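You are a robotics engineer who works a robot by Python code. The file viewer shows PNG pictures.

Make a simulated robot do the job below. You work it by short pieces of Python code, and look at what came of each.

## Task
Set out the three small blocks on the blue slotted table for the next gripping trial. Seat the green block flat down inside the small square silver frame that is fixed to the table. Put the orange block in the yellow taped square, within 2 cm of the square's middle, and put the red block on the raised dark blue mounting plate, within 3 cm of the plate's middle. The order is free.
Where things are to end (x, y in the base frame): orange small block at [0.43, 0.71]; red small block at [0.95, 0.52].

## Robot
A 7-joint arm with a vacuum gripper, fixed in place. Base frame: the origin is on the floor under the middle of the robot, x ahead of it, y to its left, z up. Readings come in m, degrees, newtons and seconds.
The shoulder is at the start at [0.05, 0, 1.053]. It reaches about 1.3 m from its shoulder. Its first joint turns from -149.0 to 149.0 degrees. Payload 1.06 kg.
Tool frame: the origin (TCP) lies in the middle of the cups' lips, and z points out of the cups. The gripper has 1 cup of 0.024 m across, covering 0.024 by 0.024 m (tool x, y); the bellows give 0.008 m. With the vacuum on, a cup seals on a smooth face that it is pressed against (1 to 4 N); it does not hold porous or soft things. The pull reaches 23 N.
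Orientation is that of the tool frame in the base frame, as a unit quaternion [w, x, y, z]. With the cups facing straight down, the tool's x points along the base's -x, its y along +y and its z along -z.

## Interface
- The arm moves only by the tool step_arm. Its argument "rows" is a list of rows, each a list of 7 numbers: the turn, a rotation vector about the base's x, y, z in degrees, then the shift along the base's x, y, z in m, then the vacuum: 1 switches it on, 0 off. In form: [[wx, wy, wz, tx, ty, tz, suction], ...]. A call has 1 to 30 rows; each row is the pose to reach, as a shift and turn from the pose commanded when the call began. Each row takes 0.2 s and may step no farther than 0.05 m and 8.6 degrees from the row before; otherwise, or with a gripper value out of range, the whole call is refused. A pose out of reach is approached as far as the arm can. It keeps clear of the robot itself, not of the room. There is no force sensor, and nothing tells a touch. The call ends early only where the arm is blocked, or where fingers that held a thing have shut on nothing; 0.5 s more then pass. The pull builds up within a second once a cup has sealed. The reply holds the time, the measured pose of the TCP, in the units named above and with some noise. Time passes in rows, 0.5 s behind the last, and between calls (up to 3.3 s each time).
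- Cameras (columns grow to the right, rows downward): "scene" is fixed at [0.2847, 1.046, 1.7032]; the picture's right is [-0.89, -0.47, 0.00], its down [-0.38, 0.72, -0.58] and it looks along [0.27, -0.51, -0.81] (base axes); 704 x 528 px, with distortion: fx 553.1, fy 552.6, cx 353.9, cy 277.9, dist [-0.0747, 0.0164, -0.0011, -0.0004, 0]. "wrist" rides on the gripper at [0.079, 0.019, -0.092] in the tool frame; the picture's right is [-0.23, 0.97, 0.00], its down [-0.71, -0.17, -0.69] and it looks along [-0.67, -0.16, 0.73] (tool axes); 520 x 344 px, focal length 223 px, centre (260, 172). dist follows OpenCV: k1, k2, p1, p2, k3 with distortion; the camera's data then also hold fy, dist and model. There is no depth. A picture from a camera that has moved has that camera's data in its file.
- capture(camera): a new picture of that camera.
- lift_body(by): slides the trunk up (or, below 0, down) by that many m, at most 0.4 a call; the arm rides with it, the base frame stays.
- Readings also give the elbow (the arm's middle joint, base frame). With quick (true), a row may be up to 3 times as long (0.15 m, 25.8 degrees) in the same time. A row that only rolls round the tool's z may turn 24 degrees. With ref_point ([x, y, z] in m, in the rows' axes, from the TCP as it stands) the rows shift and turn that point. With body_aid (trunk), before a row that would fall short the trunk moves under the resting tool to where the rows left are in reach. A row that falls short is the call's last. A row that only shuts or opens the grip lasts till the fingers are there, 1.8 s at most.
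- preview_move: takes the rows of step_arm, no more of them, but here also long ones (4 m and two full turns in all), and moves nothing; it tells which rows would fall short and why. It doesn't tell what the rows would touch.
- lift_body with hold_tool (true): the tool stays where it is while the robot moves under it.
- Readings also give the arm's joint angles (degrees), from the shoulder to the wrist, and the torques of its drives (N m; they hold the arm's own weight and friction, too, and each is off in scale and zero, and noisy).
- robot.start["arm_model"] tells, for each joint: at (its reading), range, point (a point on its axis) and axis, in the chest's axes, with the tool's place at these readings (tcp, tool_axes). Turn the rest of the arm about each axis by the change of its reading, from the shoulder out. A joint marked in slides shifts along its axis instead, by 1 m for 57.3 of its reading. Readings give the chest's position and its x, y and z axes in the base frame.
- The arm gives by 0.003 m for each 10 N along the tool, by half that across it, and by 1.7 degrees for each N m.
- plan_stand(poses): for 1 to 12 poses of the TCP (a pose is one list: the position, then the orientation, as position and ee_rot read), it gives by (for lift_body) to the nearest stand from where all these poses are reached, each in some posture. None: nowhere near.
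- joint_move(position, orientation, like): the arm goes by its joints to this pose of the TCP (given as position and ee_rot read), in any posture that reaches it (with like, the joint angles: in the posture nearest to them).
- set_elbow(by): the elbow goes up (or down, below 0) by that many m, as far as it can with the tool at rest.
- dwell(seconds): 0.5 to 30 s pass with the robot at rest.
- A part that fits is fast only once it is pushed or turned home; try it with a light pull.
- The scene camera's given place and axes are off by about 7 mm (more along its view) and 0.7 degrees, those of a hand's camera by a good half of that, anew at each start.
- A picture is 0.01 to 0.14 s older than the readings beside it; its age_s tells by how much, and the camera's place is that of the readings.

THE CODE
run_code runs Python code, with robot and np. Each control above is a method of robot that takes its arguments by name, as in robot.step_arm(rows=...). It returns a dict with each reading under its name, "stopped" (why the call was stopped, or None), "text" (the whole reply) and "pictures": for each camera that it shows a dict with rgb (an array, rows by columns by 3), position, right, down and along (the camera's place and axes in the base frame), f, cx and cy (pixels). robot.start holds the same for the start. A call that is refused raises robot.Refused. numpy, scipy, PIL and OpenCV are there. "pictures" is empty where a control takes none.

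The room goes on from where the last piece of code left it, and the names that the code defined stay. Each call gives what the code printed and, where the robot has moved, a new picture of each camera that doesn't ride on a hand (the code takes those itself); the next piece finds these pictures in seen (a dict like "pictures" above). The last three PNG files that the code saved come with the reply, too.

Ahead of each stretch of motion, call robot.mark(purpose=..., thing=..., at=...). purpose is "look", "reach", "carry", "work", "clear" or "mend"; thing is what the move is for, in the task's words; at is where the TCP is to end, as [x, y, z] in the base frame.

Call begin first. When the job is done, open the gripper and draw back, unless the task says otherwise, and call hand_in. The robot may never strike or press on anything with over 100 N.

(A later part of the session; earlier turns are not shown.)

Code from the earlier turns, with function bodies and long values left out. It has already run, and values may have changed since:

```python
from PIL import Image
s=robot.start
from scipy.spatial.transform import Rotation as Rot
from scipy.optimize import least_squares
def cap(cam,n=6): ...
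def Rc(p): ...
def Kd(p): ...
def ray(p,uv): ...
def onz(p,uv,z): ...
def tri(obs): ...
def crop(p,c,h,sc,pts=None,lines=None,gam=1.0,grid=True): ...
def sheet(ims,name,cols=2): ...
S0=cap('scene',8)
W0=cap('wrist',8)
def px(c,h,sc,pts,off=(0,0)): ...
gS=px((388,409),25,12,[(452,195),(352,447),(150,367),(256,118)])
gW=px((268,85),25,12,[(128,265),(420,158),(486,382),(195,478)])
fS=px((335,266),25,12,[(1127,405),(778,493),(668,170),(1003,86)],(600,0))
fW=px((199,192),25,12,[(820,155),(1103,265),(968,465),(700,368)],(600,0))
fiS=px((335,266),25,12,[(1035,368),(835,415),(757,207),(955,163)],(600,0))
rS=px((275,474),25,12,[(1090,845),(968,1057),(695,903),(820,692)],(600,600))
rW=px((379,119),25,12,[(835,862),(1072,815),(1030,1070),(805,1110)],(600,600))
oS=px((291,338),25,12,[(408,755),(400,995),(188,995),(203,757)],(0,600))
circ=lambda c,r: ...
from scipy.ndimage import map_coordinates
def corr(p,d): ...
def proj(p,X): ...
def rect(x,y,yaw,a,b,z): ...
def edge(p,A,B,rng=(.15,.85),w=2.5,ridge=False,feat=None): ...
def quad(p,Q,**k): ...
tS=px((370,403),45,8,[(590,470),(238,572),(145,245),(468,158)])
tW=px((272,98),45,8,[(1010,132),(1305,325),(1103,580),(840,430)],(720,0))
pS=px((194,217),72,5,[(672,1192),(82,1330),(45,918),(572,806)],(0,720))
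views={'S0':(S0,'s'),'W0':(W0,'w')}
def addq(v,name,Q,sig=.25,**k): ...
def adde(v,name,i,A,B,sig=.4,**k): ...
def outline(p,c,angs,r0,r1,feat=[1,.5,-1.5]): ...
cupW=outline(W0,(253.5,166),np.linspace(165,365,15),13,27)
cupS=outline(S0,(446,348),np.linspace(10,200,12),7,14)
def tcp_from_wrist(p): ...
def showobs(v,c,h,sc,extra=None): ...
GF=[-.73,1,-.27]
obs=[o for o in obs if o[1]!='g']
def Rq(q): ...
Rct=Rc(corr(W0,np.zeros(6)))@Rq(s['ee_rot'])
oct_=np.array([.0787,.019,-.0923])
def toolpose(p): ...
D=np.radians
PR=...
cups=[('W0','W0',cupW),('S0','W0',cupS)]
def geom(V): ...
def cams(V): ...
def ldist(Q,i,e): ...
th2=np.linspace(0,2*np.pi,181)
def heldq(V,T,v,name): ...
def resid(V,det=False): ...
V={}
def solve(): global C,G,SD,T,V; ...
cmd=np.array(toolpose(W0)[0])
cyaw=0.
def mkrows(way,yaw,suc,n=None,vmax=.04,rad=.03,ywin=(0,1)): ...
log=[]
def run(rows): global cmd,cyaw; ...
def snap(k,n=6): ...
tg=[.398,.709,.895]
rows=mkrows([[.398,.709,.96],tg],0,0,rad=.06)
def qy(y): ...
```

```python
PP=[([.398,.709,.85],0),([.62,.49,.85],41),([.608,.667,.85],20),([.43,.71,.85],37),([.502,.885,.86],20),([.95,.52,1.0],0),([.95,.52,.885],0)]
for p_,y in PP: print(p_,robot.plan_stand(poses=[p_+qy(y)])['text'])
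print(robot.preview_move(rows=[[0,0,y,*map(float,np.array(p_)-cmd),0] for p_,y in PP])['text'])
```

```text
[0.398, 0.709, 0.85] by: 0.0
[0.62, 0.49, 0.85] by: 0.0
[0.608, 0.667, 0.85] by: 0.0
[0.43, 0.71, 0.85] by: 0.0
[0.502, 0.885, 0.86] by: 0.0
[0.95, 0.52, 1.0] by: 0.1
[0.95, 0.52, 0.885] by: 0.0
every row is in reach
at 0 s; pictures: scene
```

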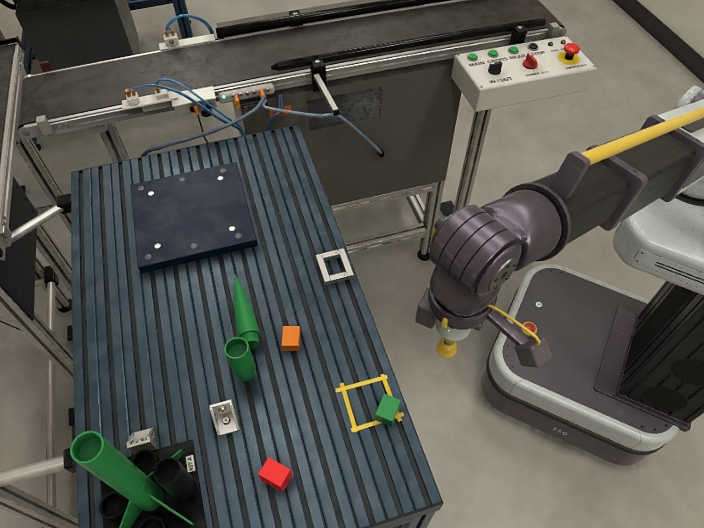

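```python
robot.mark(purpose='reach',thing='green block',at=[.398,.709,.856])
r=run(mkrows([[.398,.709,.96],tg],0,0,rad=.06));snap(1)
PR['nW1']=PR['nW0'];V['nW1']=np.zeros(6);C,T=cams(V)
def overlay(v,names,c,h,sc,showo=False,gam=1.):
    L=[]
    for n in names:
        Q=proj(C[v],heldq(V,T,'W'+v[1:],n) if n[0]=='H' else G[n]);L+=[(Q[i],Q[(i+1)%4]) for i in range(4)]
    im=crop(views[v][0],c,h,sc,lines=L,gam=gam,pts=[q for o in obs if o[0]==v for q in o[3]] if showo else None);return im
overlay('W1',['g','gb','t','fo','o','r'],(260,172),200,3).save('a.png')
```

```text
cmd [0.398 0.709 0.895] 0.0 stopped None
t: 2.5
position: [0.3989, 0.7095, 0.8941]
ee_rot: [0.001, 0.0, 1.0, 0.0]
joint angles: [-63.8, 92.5, 10.0, 7.8, 0.0, -92.5, 63.8]
joint torques: [0.6, 23.49, 1.14, -1.25, 0.22, -0.04, 0.23]
elbow: [0.3524, 0.6185, 1.0827]
joints allow a turn about the tool's z of: [100.0, -230.0]
trunk travel left (down, up): [-0.548, 0.162]
chest position: [0.0003, 0.0002, 1.0538]
chest axes: [[1.0, 0.0, 0.0], [0.0, 1.0, -0.0002], [0.0, 0.0002, 1.0]]
tool from cam [0.3975 0.7105 0.8945] [-0.0263 -0.1044  0.1653]
at 2 s; pictures: scene, w.png, a.png
```

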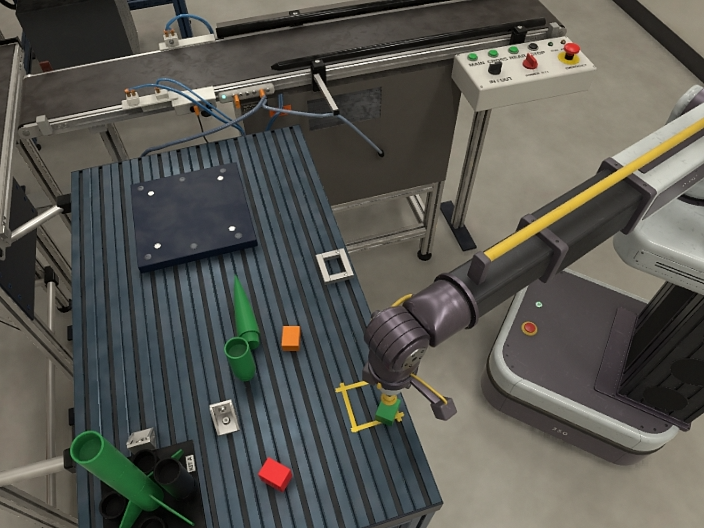

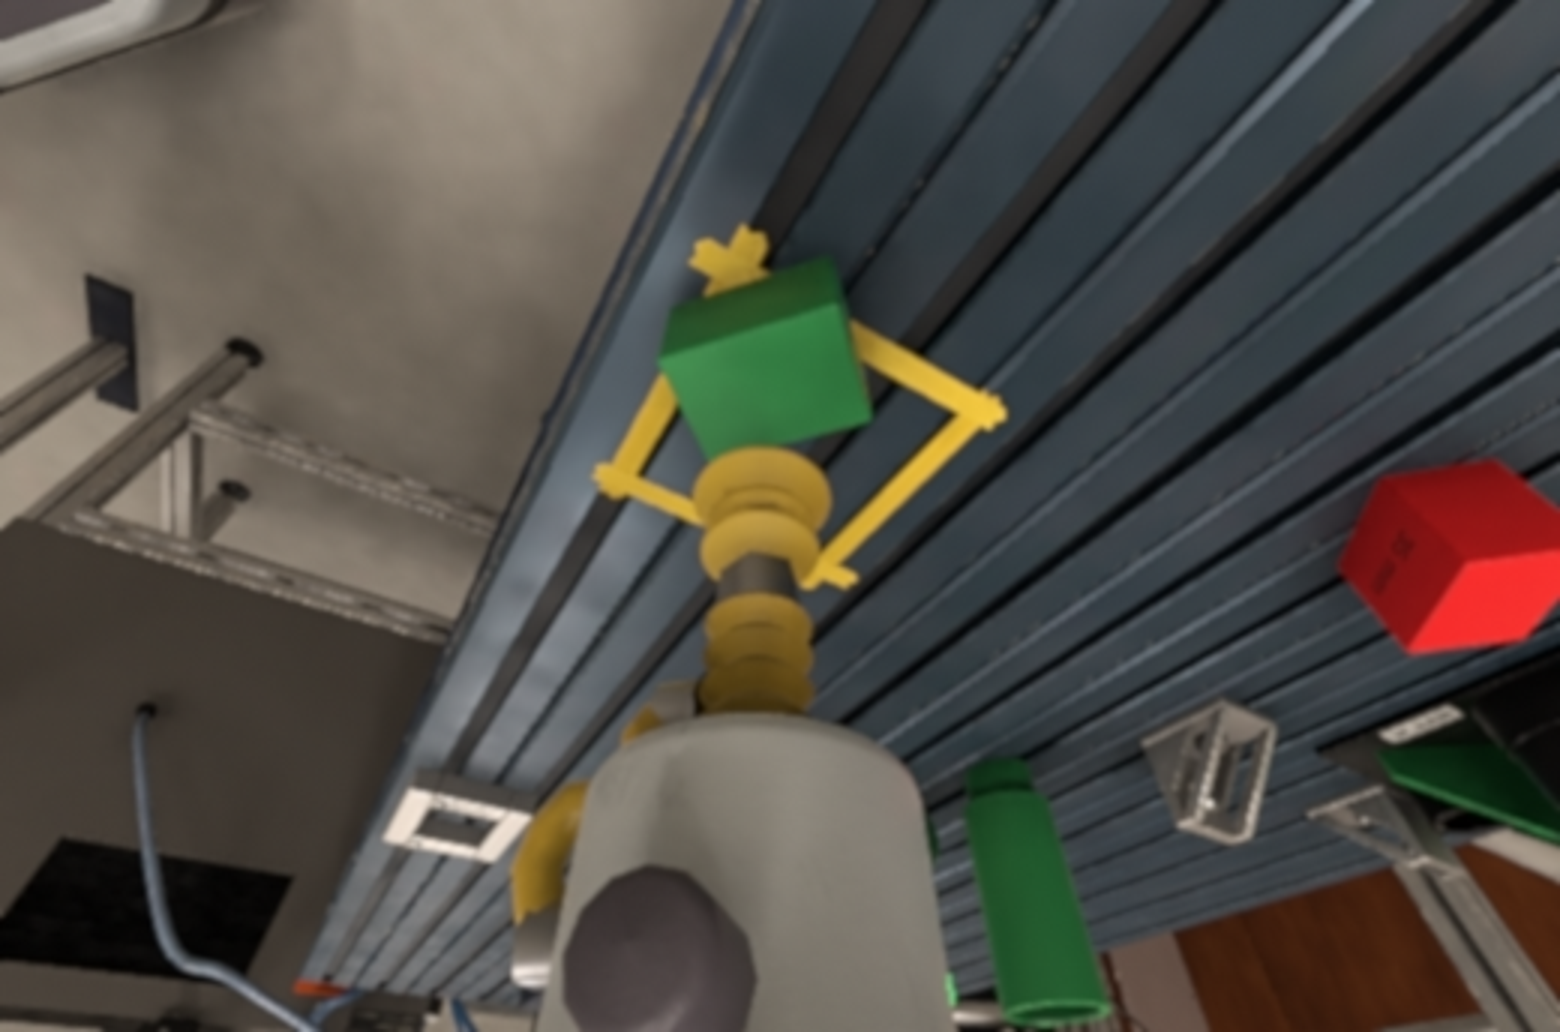

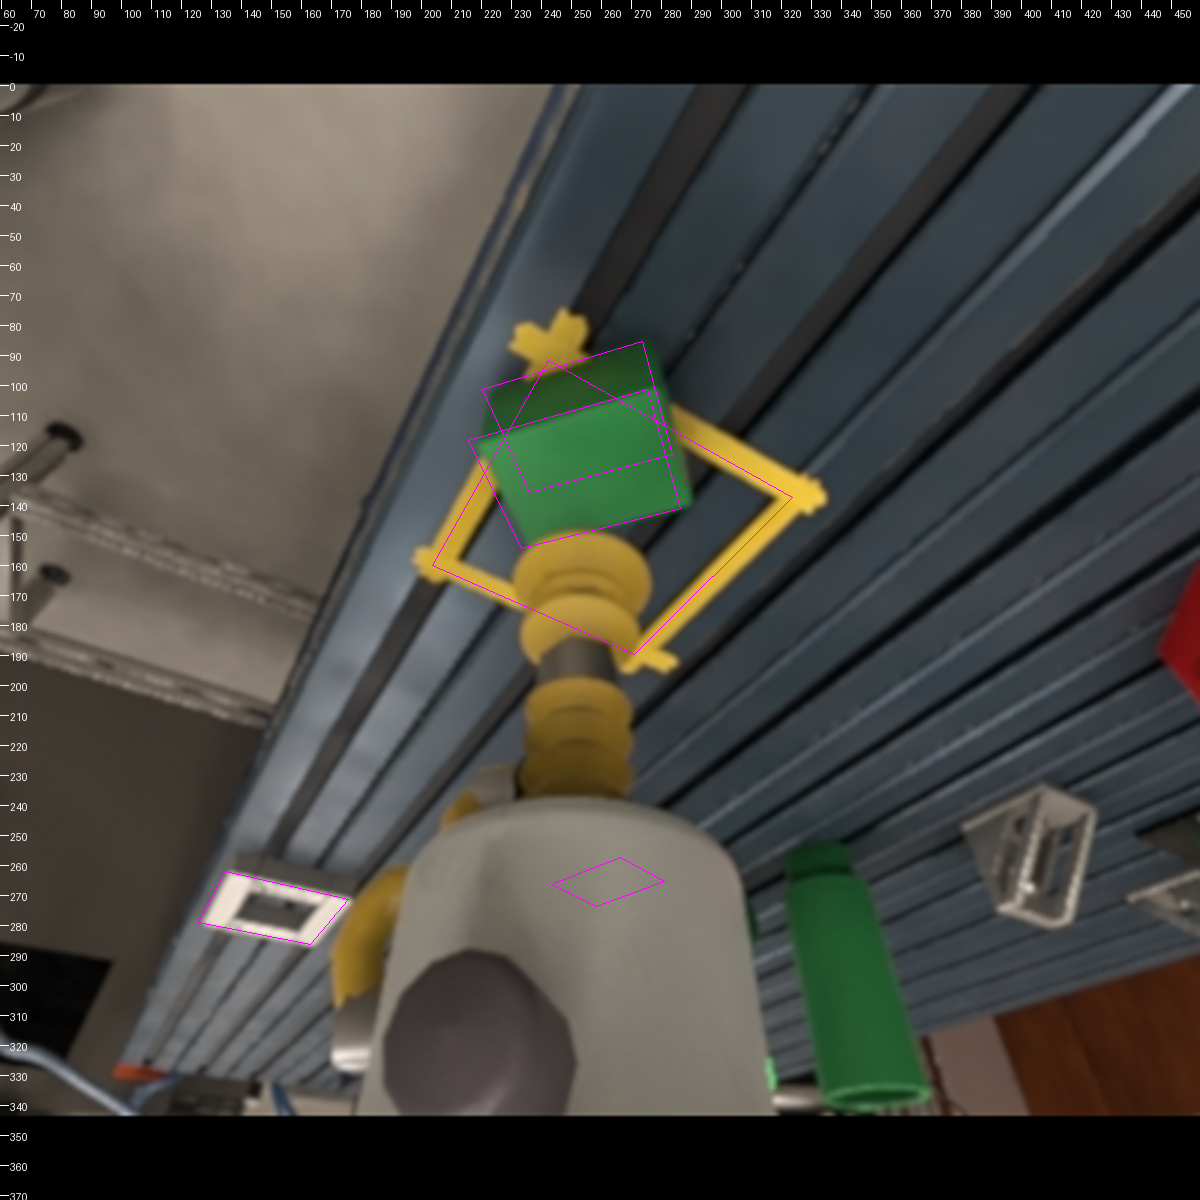

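```python
def fuse(k,cmdp,yaw,reading,wc=1.5):
    p=views['W%d'%k][0]
    if 'raw' not in p: p['raw']=toolpose(p)
    t=(wc*np.array(cmdp)+np.array(reading)+p['raw'][0])/(2+wc);R=Rot.from_euler('z',yaw,degrees=True).as_matrix()@Rq([.0007,0,1,0])
    p['position']=t+R@oct_;p['right'],p['down'],p['along']=Rct@R.T
    PR['nW%d'%k]=(np.zeros(6),[.0005]*3+[D(.07)]*3);V.setdefault('nW%d'%k,np.zeros(6));print('fused',t)
fuse(0,[.3346,.7077,1.1147],0,s['position']);fuse(1,cmd,0,r['position'])
g1=np.array([(658,362),(842,300),(875,422),(712,464)])/3-.5
addq('W1','g',g1,feat=GF,w=3,rs={2:(.08,.42),3:(.15,.9)})
obs=[o for o in obs if not(o[0]=='W1' and o[1]=='g' and o[2]==0)]
adde('W1','g',0,g1[0],g1[1],sig=.25,w=3)
adde('W1','gb',0,np.array((672,310))/3-.5,np.array((832,257))/3-.5,feat=GF,w=3,sig=.5)
C,T=cams(V)
addq('W1','t',np.array([(733,272),(980,410),(822,570),(617,478)])/3-.5,w=8,ridge=True,feat=[1,1,-1],rs={0:(.58,.83),1:(.15,.85),2:(.65,.85),3:(.12,.35)})
addq('W1','fo',proj(C['W1'],G['fo']),rs={1:(.3,.85)})
addq('W1','r',proj(C['W1'],G['r']),rs={0:(.15,.7),1:(.6,.9)},w=3)
addq('W1','rb',proj(C['W1'],G['rb']),rs={1:None,2:None},w=3,sig=.4)
solve();print(T['W1'][0])
sheet([overlay('W1',['g','gb','t'],(265,135),70,5,True),overlay('W1',['r','rb'],(480,185),50,7,True),overlay('W1',['fo','fi','fob'],(152,272),35,10,True),crop(views['S1'][0],(388,402),25,14,pts=proj(C['S0'],circ(T['W1'][0],.0124)))],'a.png')
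```

```text
fused [0.3343 0.7079 1.1145]
fused [0.3981 0.7096 0.8946]
W0 g 0 [1.26 0.03]
W0 g 3 [ 0.2  -0.73]
W1 gb 0 [-1.56  0.17]
W1 fo 2 [-1.25  1.54]
cup W0 0.23 0.07
cup S0 0.14 -0.03
cost 60.64849654288977 173
cs [ 0.0032 -0.008   0.0021  0.0041  0.0024  0.004 ] +- [0.0021 0.0018 0.0026 0.002  0.0028 0.0033]
cw [ 0.003  -0.0014  0.002   0.0007 -0.0051  0.0036] +- [0.0003 0.0004 0.0013 0.0023 0.0026 0.003 ]
zt [0.8346] +- [0.0013]
g [0.3975 0.71   0.0826 0.0292 0.0388 0.0245] +- [0.0008 0.0005 0.006  0.0003 0.0003 0.0005]
r [ 0.5016  0.8865 -0.0003  0.0395  0.0297  0.0346] +- [0.0011 0.0009 0.0069 0.0004 0.0003 0.0003]
o [0.6078 0.6689 0.4874 0.0299 0.0396 0.0193] +- [0.0012 0.0011 0.0133 0.0006 0.0007 0.0013]
f [ 0.6195  0.4914 -0.7831  0.0686  0.0575  0.0439  0.0343  0.0106] +- [0.0014 0.0013 0.0061 0.001  0.0007 0.0011 0.0009 0.0008]
p [ 0.9479  0.5161 -0.7826  0.2336  0.2351  0.0205] +- [0.0025 0.0023 0.0045 0.0013 0.001  0.001 ]
t [0.38   0.7063 0.4312 0.7594 0.4826 0.7062 0.4314 0.6562] +- [0.001  0.0008 0.0009 0.0006 0.0009 0.0007 0.0009 0.0007]
cup [0.0124 0.    ] +- [0.0001 0.0005]
dil [0.0001 0.2397 0.1217 0.562 ] +- [0.1875 0.1599 0.1065 0.1175]
nW0 [ 0.0006 -0.      0.     -0.     -0.0004  0.0001] +- 
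nW1 [-0.0004 -0.0001 -0.      0.0001  0.0001  0.0001] +- 
[0.398  0.7092 0.8946]
at 2 s; pictures: a.png
```

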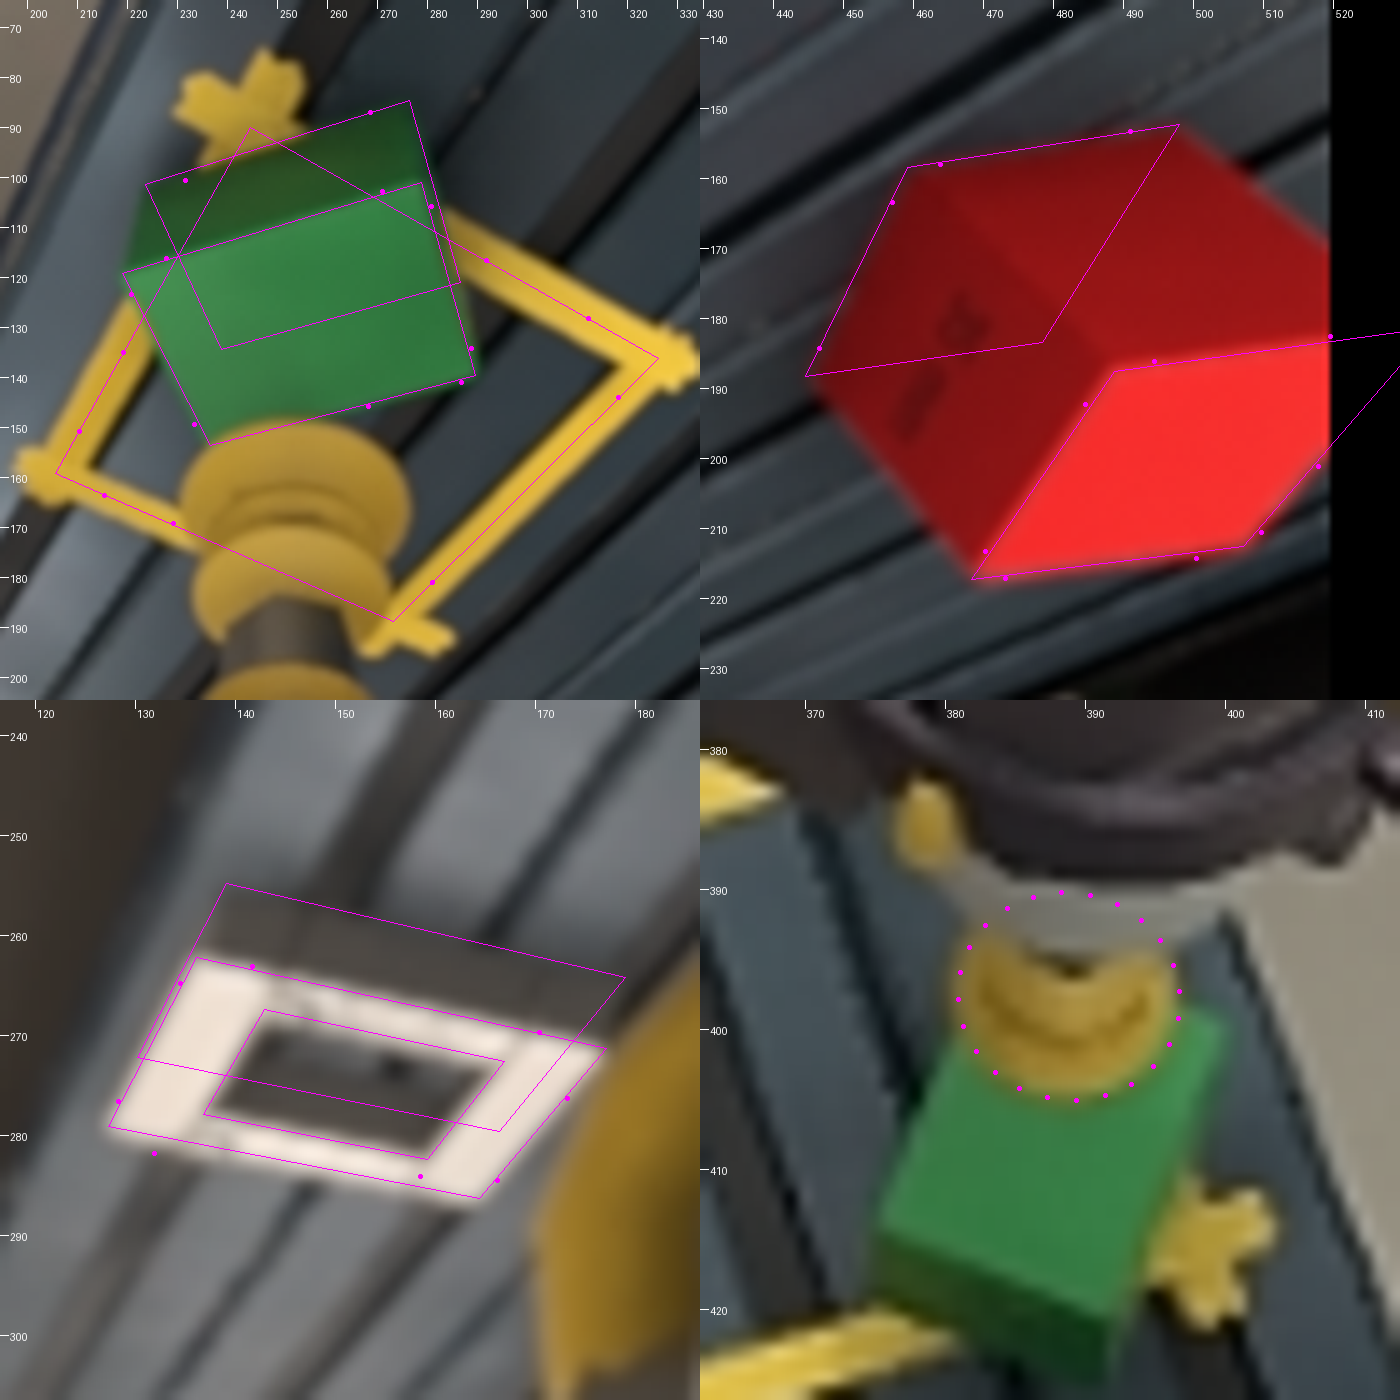

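```python
obs=[o for o in obs if (o[0],o[1],o[2]) not in[('W1','fo',2),('W1','gb',0),('W0','g',0)]]
rows=mkrows([[.3976,.7098,.8552]],0,0,n=5)
for q in rows[-2:]: q[6]=1
r=run(rows);snap(2);fuse(2,cmd,0,r['position']);C,T=cams(V)
sheet([overlay('W2',['g','gb','t'],(260,165),80,5),crop(views['S2'][0],(388,405),40,10)],'a.png')
```

```text
cmd [0.3976 0.7098 0.8552] 0.0 stopped None
t: 3.7
position: [0.3962, 0.7082, 0.8595]
ee_rot: [0.002, 0.0, 1.0, 0.001]
joint angles: [-63.9, 89.9, 10.0, 7.8, 0.0, -89.8, 63.9]
joint torques: [0.1, -5.31, -0.14, -1.26, 0.2, -0.18, 0.23]
elbow: [0.3536, 0.6175, 1.0516]
joints allow a turn about the tool's z of: [100.0, -230.0]
trunk travel left (down, up): [-0.548, 0.162]
chest position: [-0.0004, -0.0023, 1.0529]
chest axes: [[1.0, 0.0, 0.0004], [0.0, 1.0, 0.0006], [-0.0004, -0.0006, 1.0]]
tool from cam [0.3964 0.7108 0.8595] [ 0.1641 -0.1713  0.0879]
fused [0.3969 0.7096 0.8577]
at 4 s; pictures: scene, w.png, a.png
```

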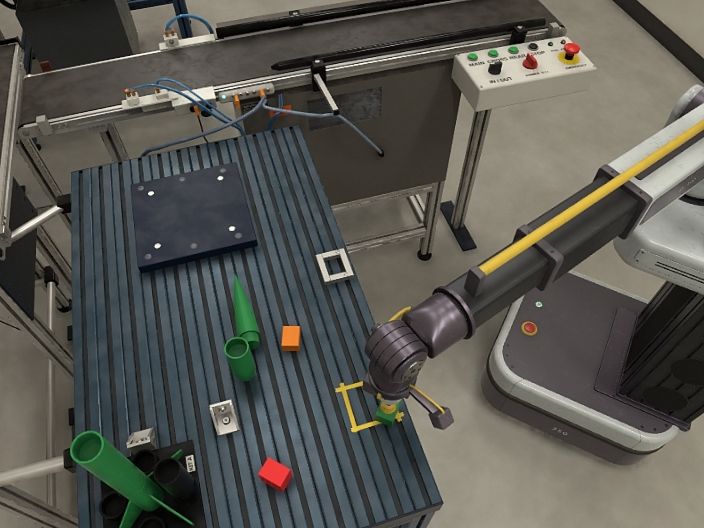

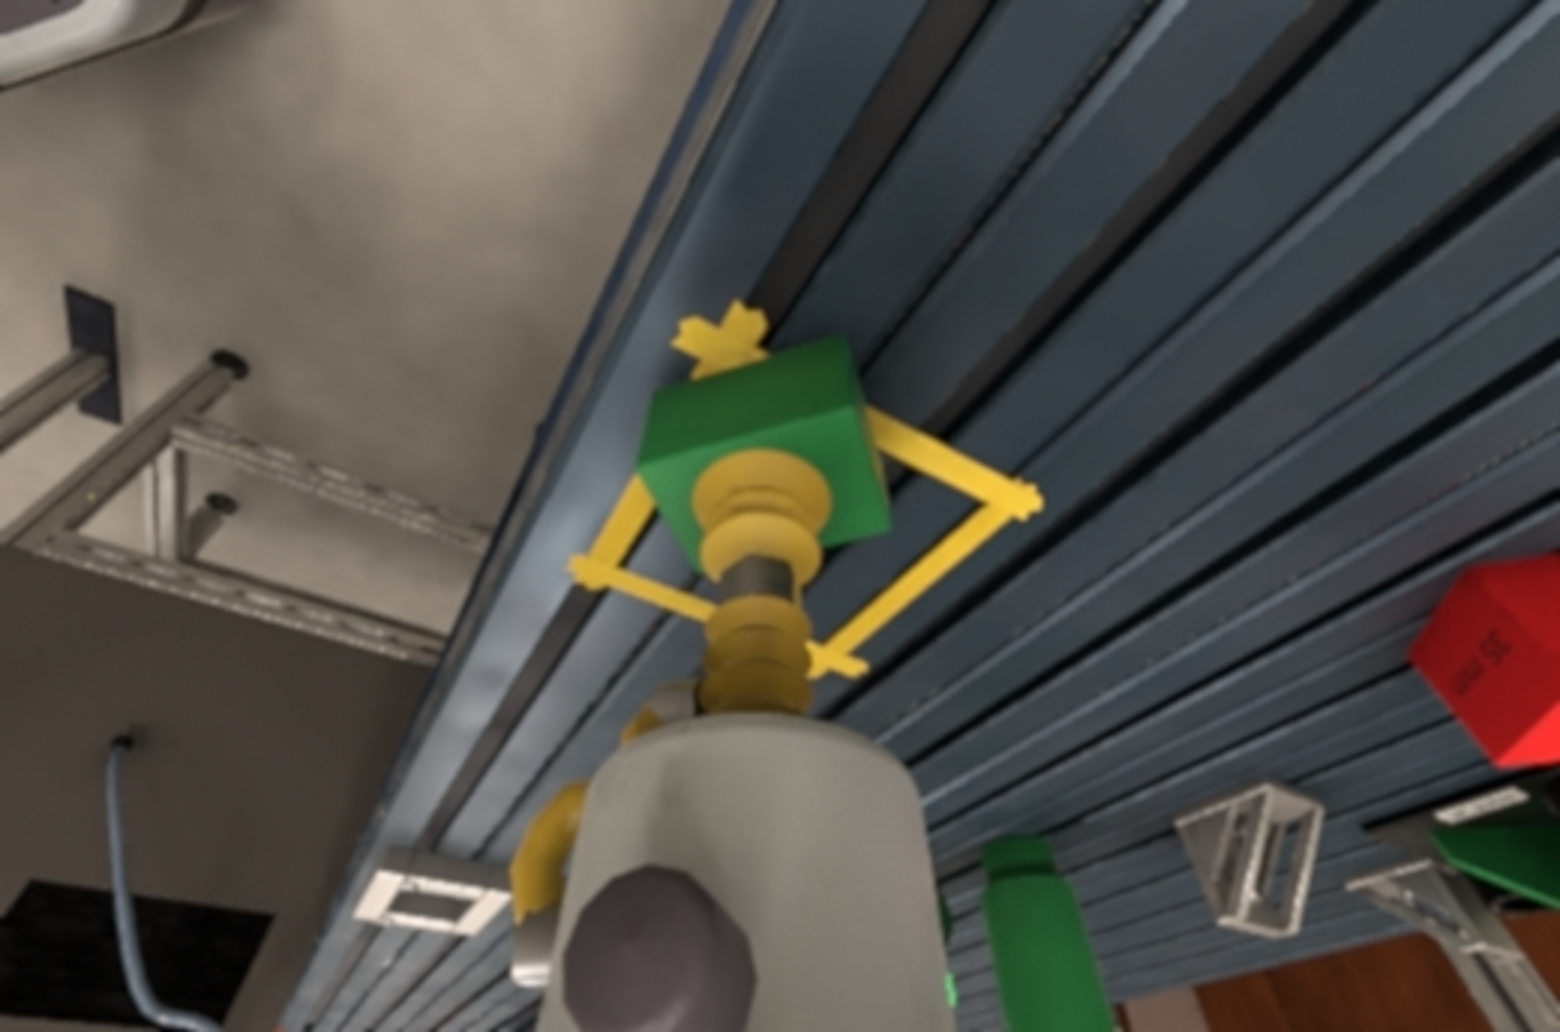

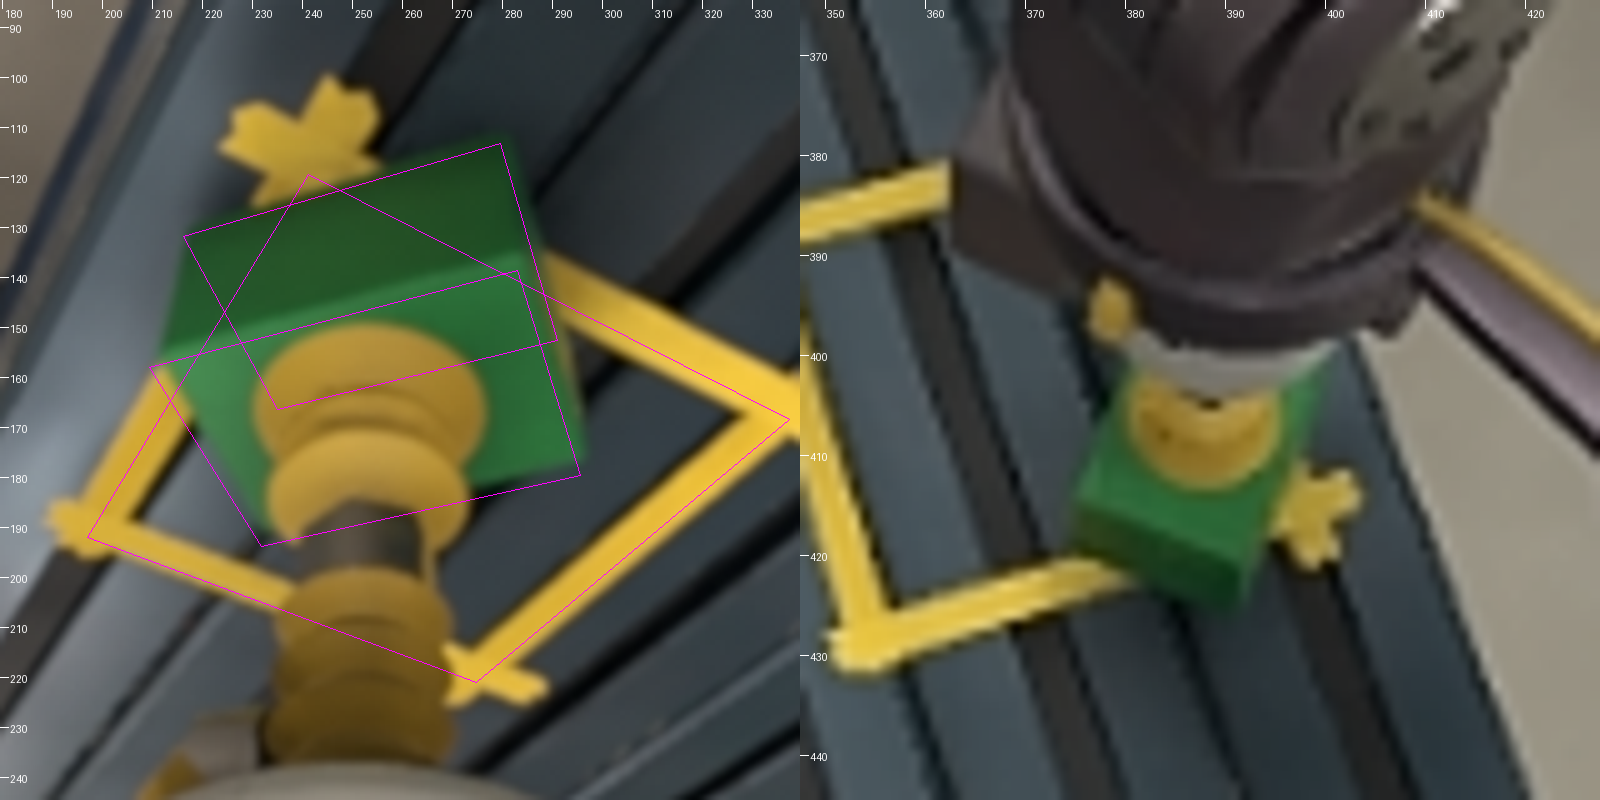

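```python
robot.mark(purpose='carry',thing='green block',at=[.6195,.4914,.8595])
rows=mkrows([[cmd[0],cmd[1],.93],[.6195,.4914,.93]],40.3,1,rad=.05,ywin=(.22,.95))
print(len(rows),robot.preview_move(rows=rows)['text'])
r=run(rows);snap(3);fuse(3,cmd,cyaw,r['position']);C,T=cams(V)
sheet([overlay('W3',['fo','fi'],(255,125),80,6),crop(views['S3'][0],(335,250),40,12)],'a.png')
```

```text
15 every row is in reach
cmd [0.6195 0.4914 0.93  ] 40.3 stopped None
t: 7.1
position: [0.6202, 0.4908, 0.9279]
ee_rot: [-0.001, -0.343, 0.939, 0.001]
joint angles: [-40.7, 95.2, 8.9, 6.9, 0.1, -95.3, 0.5]
joint torques: [0.81, 3.7, 1.75, -1.33, 0.06, -0.11, 0.12]
elbow: [0.5429, 0.4282, 1.1137]
joints allow a turn about the tool's z of: [170.0, -170.0]
trunk travel left (down, up): [-0.548, 0.162]
chest position: [-0.0, -0.0005, 1.0536]
chest axes: [[1.0, 0.0, -0.0001], [0.0, 1.0, 0.0], [0.0001, 0.0, 1.0]]
tool from cam [0.6189 0.4915 0.9283] [ 0.056   0.0423 40.1786]
fused [0.6195 0.4913 0.9289]
at 7 s; pictures: scene, w.png, a.png
```

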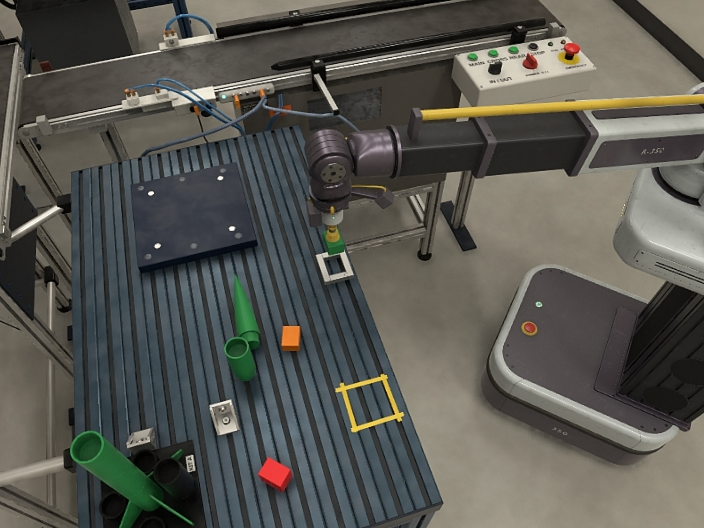

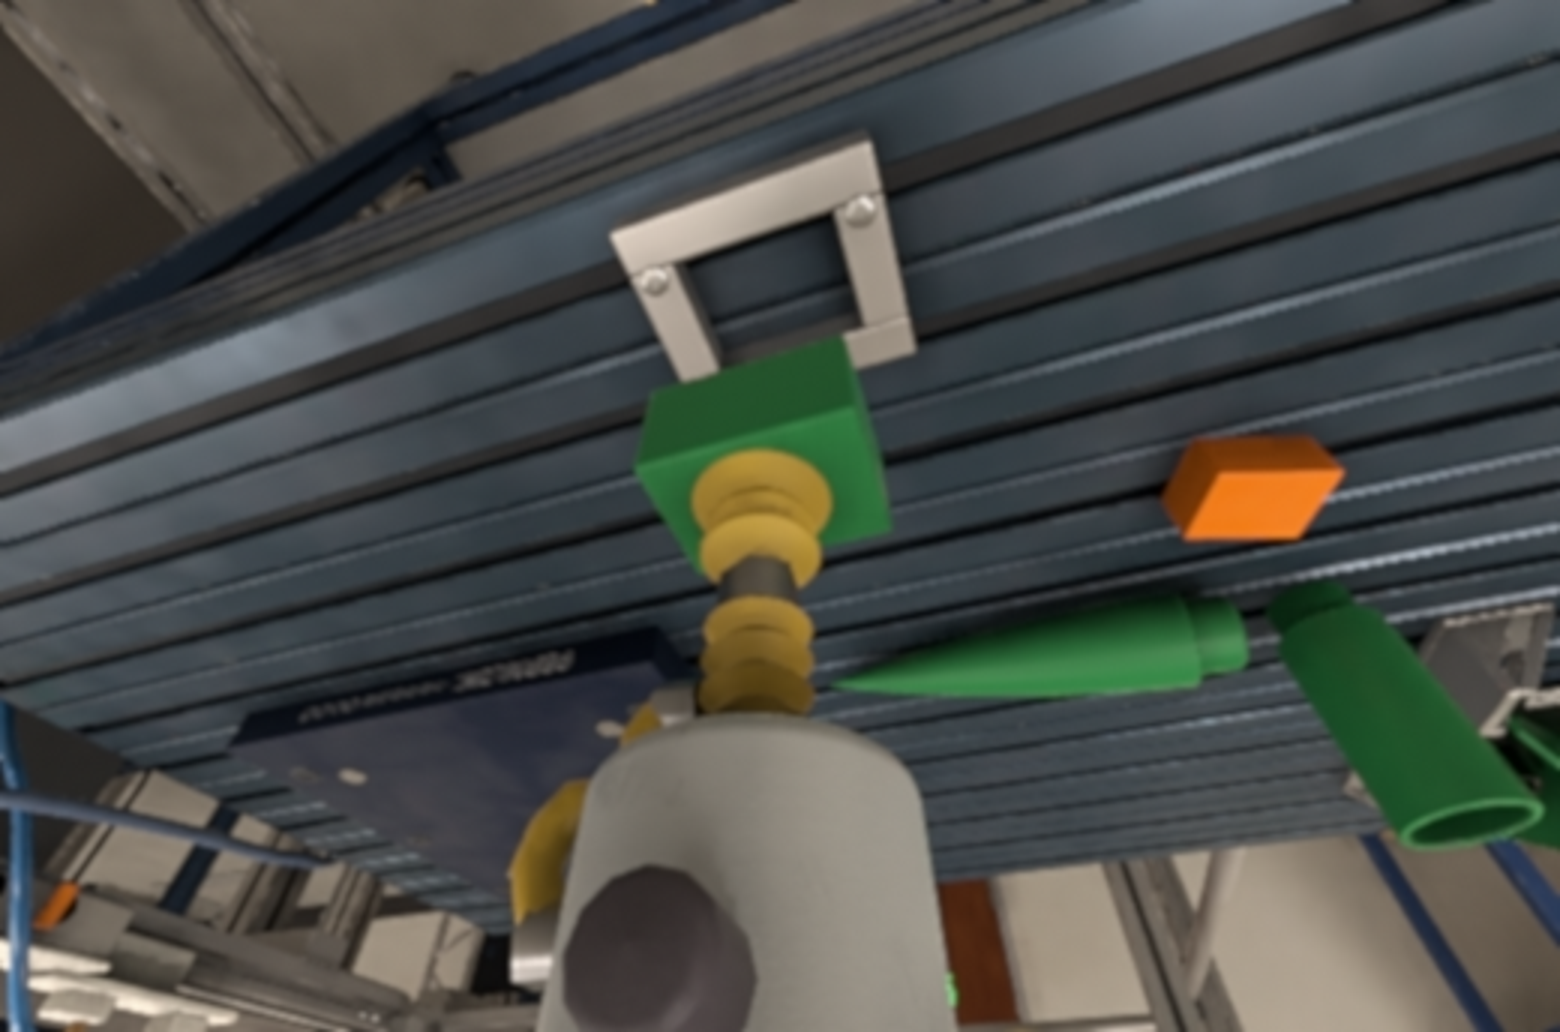

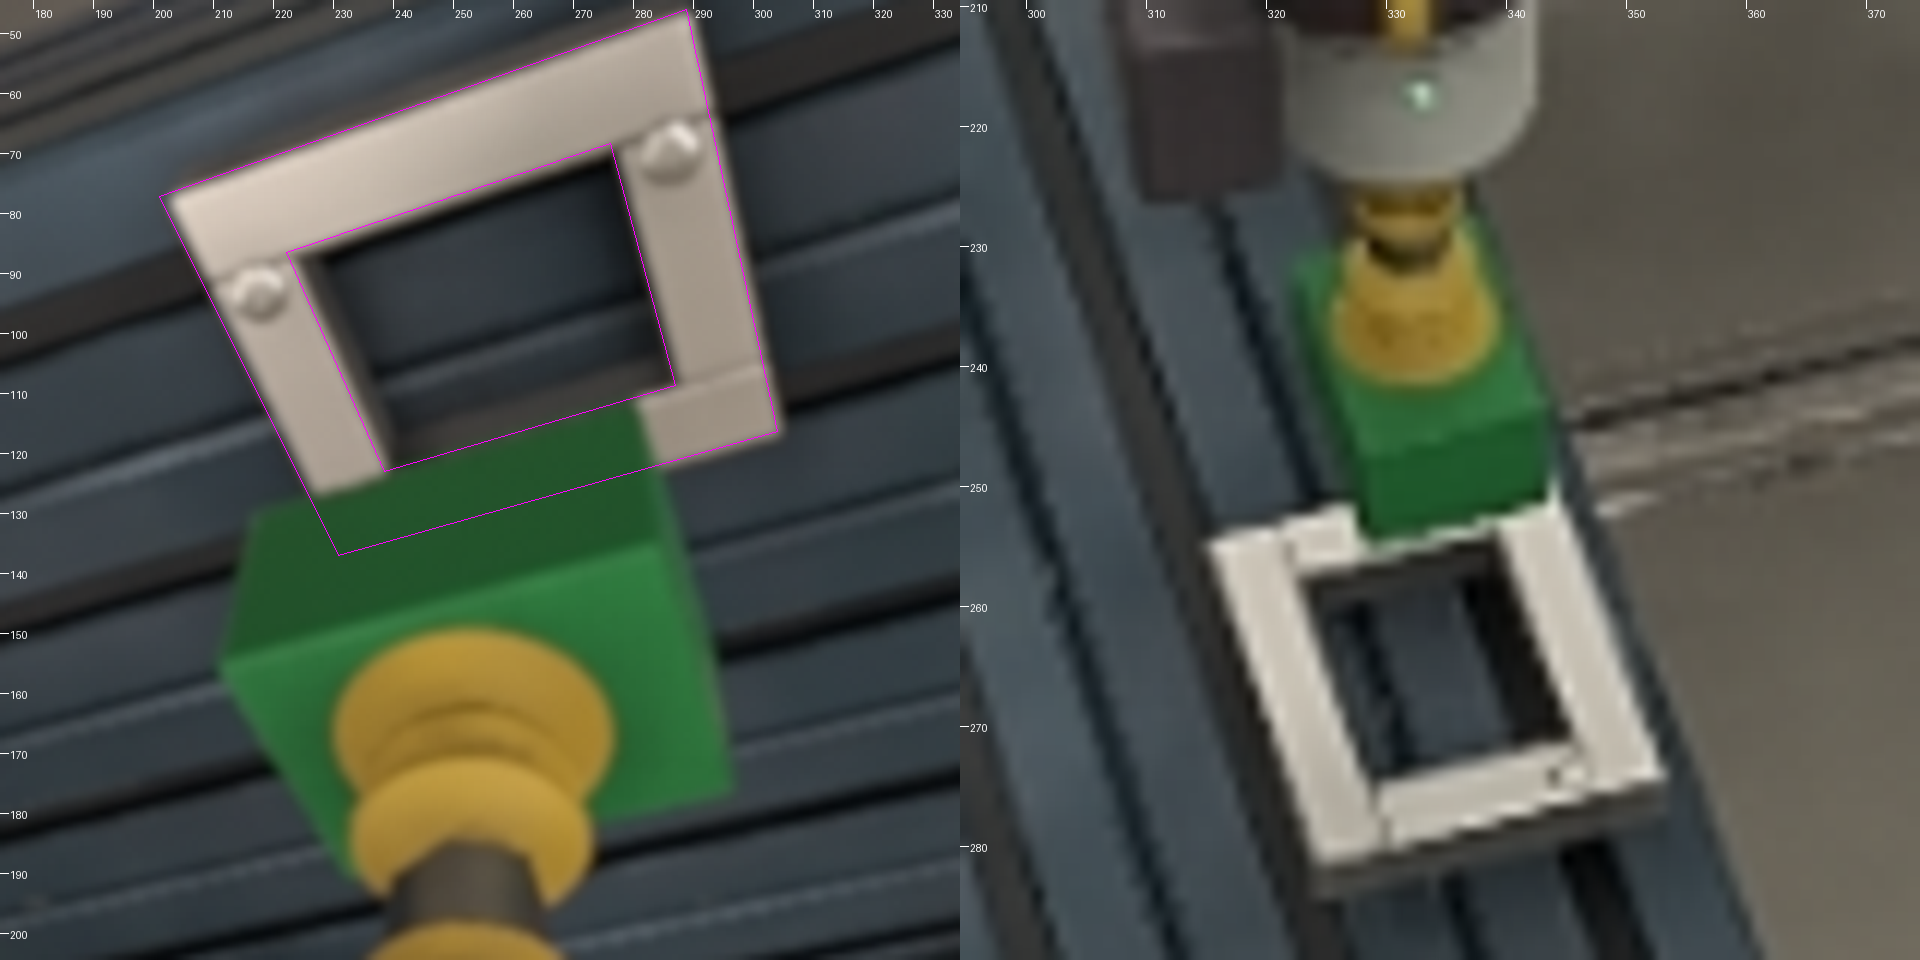

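```python
fuse(2,[.3976,.7098,.8595],0,log[1][2]['position'],wc=.7);PR['nW2']=(np.zeros(6),[.0006]*3+[D(.15)]*3)
fuse(3,[.6195,.4914,.9288],40.2,r['position'])
PR['Hg']=([0,0,D(4.7),0,0,0],[.01,.01,.2,.001,D(.4),D(.4)]);V['Hg']=np.array(PR['Hg'][0],float)
PR['g']=([.40,.706,D(5),.03,.04,.025],[1,1,1,.0004,.0004,.0003]);PR['r']=([.506,.887,0,.04,.03,.035],[1,1,1,.0004,.0004,.0002])
C,T=cams(V);G=geom(V)
P_=lambda v,n:proj(C[v],heldq(V,T,'W'+v[1:],n) if n[0]=='H' else G[n])
print(P_('W3','fo'),P_('W3','Hg'),P_('S3','Hg'))
addq('W3','fo',P_('W3','fo'),rs={0:(.4,.92),1:(.04,.22),2:(.25,.68)},w=3)
addq('W3','fi',P_('W3','fi'),rs={0:(.25,.9),1:None,2:(.1,.65)},w=3)
addq('W3','o',P_('W3','o'),w=3);addq('W3','ob',P_('W3','ob'),w=3,rs={1:None,2:None},sig=.4)
gq=np.array([(635,467),(856,405),(892,528),(701,572)])/3-.5
addq('W3','Hg',gq,rs={2:(.05,.27),3:(.2,.9)},w=3)
adde('W3','Hg_',0,np.array((652,391))/3-.5,np.array((842,335))/3-.5,feat=GF,w=3,sig=.5)
addq('W2','g',gq,rs={1:(.6,.92),2:(.05,.27),3:(.2,.55)},w=3)
addq('W2','t',P_('W2','t'),w=9,ridge=True,feat=[1,1,-1],rs={0:(.62,.83),1:(.17,.83),2:(.6,.85),3:(.15,.3)})
addq('S3','Hg',P_('S3','Hg'),rs={0:(.55,.9),2:(.1,.45),3:None},w=2,sig=.35)
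addq('S3','Hg_',P_('S3','Hg_'),rs={0:None,2:None,3:None},w=2,sig=.5)
addq('S3','t',P_('S3','t'),w=4,ridge=True,feat=[1,1,-1])
cups.append(('S3','W3',outline(views['S3'][0],(332.3,236.3),np.linspace(0,180,9),3.5,9.5,feat=[1,0,0])))
cups.append(('S1','W1',outline(views['S1'][0],(388.8,397.7),np.linspace(0,180,9),5.5,10.5,feat=[1,0,0])))
solve()
def rel(v):
    Q=heldq(V,T,v,'Hg_');d=Q[3]-Q[0];print('tool',T[v][0],'block bottom centre',Q.mean(0),'frame - block',V['f'][:2]-Q.mean(0)[:2],'dyaw',np.degrees(V['f'][2]+np.pi/2-np.arctan2(d[1],d[0])))
rel('W3')
sheet([overlay('W3',['fo','fi','Hg','Hg_'],(255,125),80,6,True),overlay('S3',['fo','fi','Hg','Hg_'],(335,250),40,12,True)],'a.png')
```

```text
fused [0.3966 0.7096 0.8595]
fused [0.6195 0.4913 0.9284]
[[288.9181  46.209 ]
 [304.132  116.7103]
 [230.9226 137.4717]
 [200.8716  77.6306]] [[208.7951 155.445 ]
 [281.8074 135.9282]
 [294.4626 177.1179]
 [231.0032 191.3632]] [[337.4571 227.3673]
 [343.3631 243.1189]
 [327.741  246.7914]
 [322.1419 230.8862]]
S0 g 0 [0.51 0.32]
W0 g 1 [-0.34 -0.52]
W0 g 3 [ 0.28 -0.75]
W1 g 3 [ 0.19 -0.65]
W3 ob 0 [0.15 2.69]
W3 Hg 0 [0.16 0.85]
W3 Hg 1 [ 0.87 -1.11]
W3 Hg 2 [0.17 0.77]
W3 Hg 3 [-0.38  0.69]
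W3 Hg_ 0 [-1.03  0.32]
W2 g 1 [ 2.64 -0.03]
W2 g 2 [-0.7   0.15]
S3 Hg 0 [-2.42  0.33]
S3 Hg 1 [0.07 0.95]
S3 Hg 2 [ 0.74 -0.54]
cup W0 0.21 0.11
cup S0 0.15 -0.05
cup S3 0.29 -0.15
cup S1 0.33 -0.03
cost 134.47018557024006 253
cs [ 0.0026 -0.0087  0.0012  0.0053  0.0016  0.0035] +- [0.0016 0.0015 0.0016 0.0016 0.0019 0.0019]
cw [ 0.0031 -0.0016  0.0017  0.0001 -0.005   0.0041] +- [0.0002 0.0004 0.0007 0.0017 0.0017 0.0018]
zt [0.8335] +- [0.0007]
g [0.3974 0.7103 0.0901 0.0299 0.0397 0.0247] +- [0.0005 0.0004 0.0046 0.0002 0.0002 0.0002]
r [ 0.5015  0.8872 -0.0011  0.0401  0.0301  0.0348] +- [0.0006 0.0005 0.0061 0.0003 0.0002 0.0002]
o [0.6076 0.669  0.4814 0.0306 0.04   0.0198] +- [0.0005 0.0005 0.008  0.0004 0.0003 0.0004]
f [ 0.6189  0.492  -0.7839  0.0679  0.0573  0.0441  0.034   0.0117] +- [0.0006 0.0005 0.0034 0.0004 0.0004 0.0003 0.0003 0.0004]
p [ 0.9481  0.5159 -0.7836  0.2336  0.2354  0.0205] +- [0.0013 0.0012 0.0032 0.001  0.0007 0.001 ]
t [0.3797 0.7064 0.4312 0.7598 0.4826 0.7065 0.4315 0.6561] +- [0.0006 0.0005 0.0005 0.0004 0.0005 0.0005 0.0005 0.0005]
cup [0.0125 0.0004] +- [0.0001 0.0005]
dil [ 0.0349  0.3033 -0.0404  0.3288] +- [0.0812 0.1114 0.0686 0.0803]
nW0 [ 0.0006 -0.0001 -0.0001  0.0002 -0.0008  0.0001] +- 
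nW1 [ 0.     -0.0003  0.0001  0.0001  0.001   0.001 ] +- 
nW2 [-0.0006  0.0002  0.0003 -0.0003 -0.002  -0.0017] +- 
nW3 [-0.0001  0.0002 -0.0001  0.0003 -0.0002 -0.0005] +- 
Hg [-0.0007  0.0023  0.0763  0.0014 -0.0017 -0.0135] +- [0.0003 0.0002 0.0073 0.0006 0.006  0.0057]
tool [0.6196 0.4913 0.9287] block bottom centre [0.6179 0.4928 0.9053] frame - block [ 0.001  -0.0007] dyaw 0.5306697788513085
at 7 s; pictures: a.png
```

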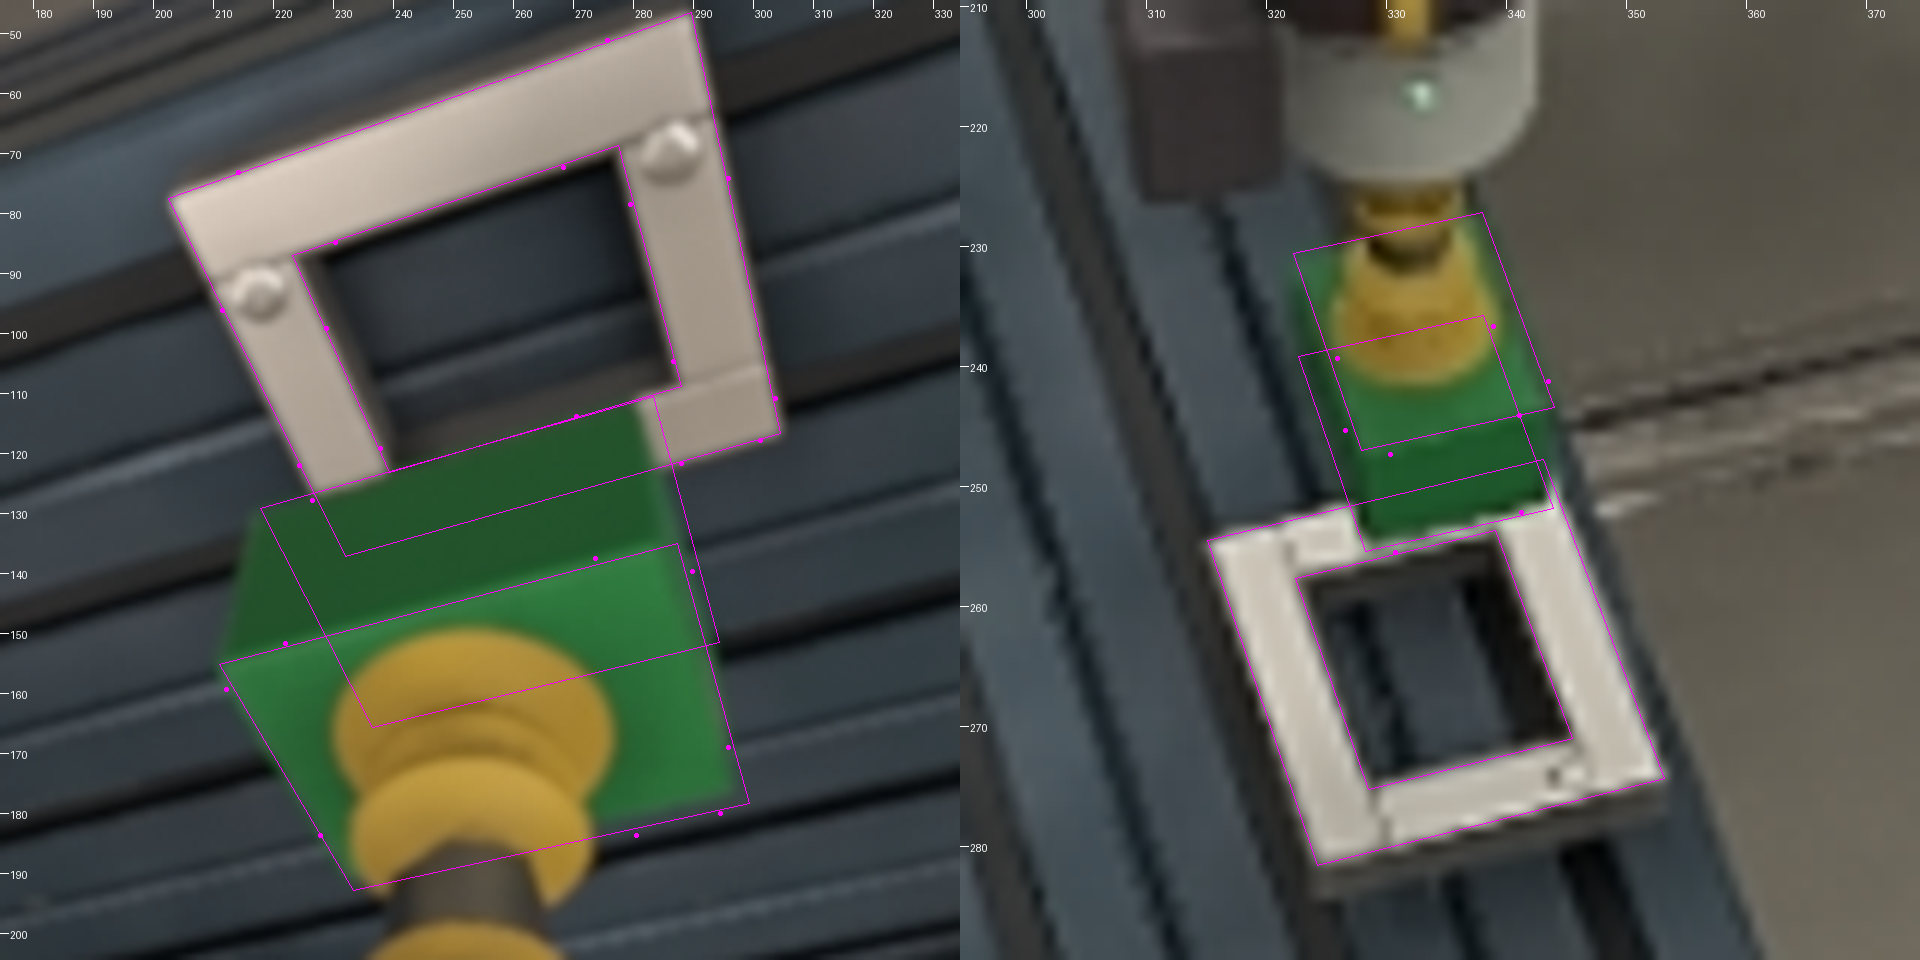

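```python
bad=[('W3','ob',0),('W3','Hg',1),('W2','g',1),('S3','Hg',0),('S3','Hg',2),('W1','g',1),('W0','g',1),('W0','g',3),('W3','Hg_',0),('W3','Hg',3)]
obs=[o for o in obs if (o[0],o[1],o[2]) not in bad]
a_=px((255,125),80,6,[(660,542),(735,790)])
adde('W3','Hg',1,*a_,feat=GF,w=3,rng=(.1,.92),sig=.35)
adde('W3','Hg',3,gq[3],gq[0],feat=GF,w=3,rng=(.25,.9),sig=.35)
adde('W3','Hg_',0,np.array((652,391))/3-.5,np.array((842,335))/3-.5,feat=GF,w=3,sig=.5,rng=(.45,.9))
Q=P_('S3','Hg');adde('S3','Hg',0,Q[0],Q[1],feat=GF,w=1.8,rng=(.72,.95),sig=.6)
solve();rel('W3')
sheet([overlay('W3',['fo','fi','Hg','Hg_'],(255,125),80,6,True),overlay('S3',['fo','fi','Hg','Hg_'],(335,250),40,12,True)],'a.png')
```

```text
W3 Hg 0 [-0.01  1.02]
W3 Hg 2 [0.19 0.86]
W2 g 2 [-0.65  0.18]
S3 Hg 1 [0.08 1.  ]
W3 Hg 1 [ 0.4  -1.21]
cup W0 0.21 0.11
cup S0 0.16 -0.04
cup S3 0.3 -0.16
cup S1 0.3 -0.01
cost 73.0750454263479 241
cs [ 0.0022 -0.009   0.0008  0.0056  0.0011  0.0039] +- [0.0016 0.0015 0.0016 0.0016 0.0019 0.0019]
cw [ 0.0031 -0.0015  0.0014 -0.0005 -0.0049  0.0042] +- [0.0002 0.0004 0.0007 0.0017 0.0017 0.0019]
zt [0.8336] +- [0.0007]
g [0.3972 0.7104 0.0917 0.0298 0.0396 0.0249] +- [0.0005 0.0004 0.0051 0.0002 0.0002 0.0002]
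r [ 0.5014  0.8872 -0.0011  0.04    0.03    0.0348] +- [0.0006 0.0006 0.0061 0.0003 0.0002 0.0002]
o [0.6076 0.6691 0.4792 0.0303 0.0399 0.0194] +- [0.0005 0.0005 0.0081 0.0004 0.0003 0.0004]
f [ 0.6189  0.4919 -0.7835  0.068   0.0574  0.0441  0.0341  0.0114] +- [0.0006 0.0005 0.0034 0.0004 0.0004 0.0003 0.0003 0.0005]
p [ 0.9478  0.5162 -0.7833  0.2335  0.2354  0.0205] +- [0.0013 0.0012 0.0033 0.001  0.0007 0.001 ]
t [0.3795 0.7065 0.431  0.7599 0.4825 0.7065 0.4314 0.6561] +- [0.0006 0.0005 0.0005 0.0004 0.0005 0.0005 0.0005 0.0005]
cup [0.0125 0.0003] +- [0.0001 0.0005]
dil [0.0253 0.2777 0.0121 0.4026] +- [0.0813 0.1121 0.0702 0.0851]
nW0 [ 0.0005 -0.0001 -0.0001  0.0003 -0.0009 -0.    ] +- 
nW1 [-0.0001 -0.0004  0.0002  0.      0.0006  0.0007] +- 
nW2 [-0.0002  0.0002 -0.     -0.0005 -0.0001 -0.0019] +- 
nW3 [-0.0002  0.0001 -0.0001  0.0001 -0.0001 -0.0001] +- 
Hg [-0.0006  0.0021  0.0704  0.0012  0.0001 -0.0115] +- [0.0004 0.0002 0.0078 0.0006 0.0062 0.0058]
tool [0.6196 0.4912 0.9286] block bottom centre [0.6181 0.4926 0.9049] frame - block [ 0.0008 -0.0007] dyaw 0.8756958623624508
at 7 s; pictures: a.png
```

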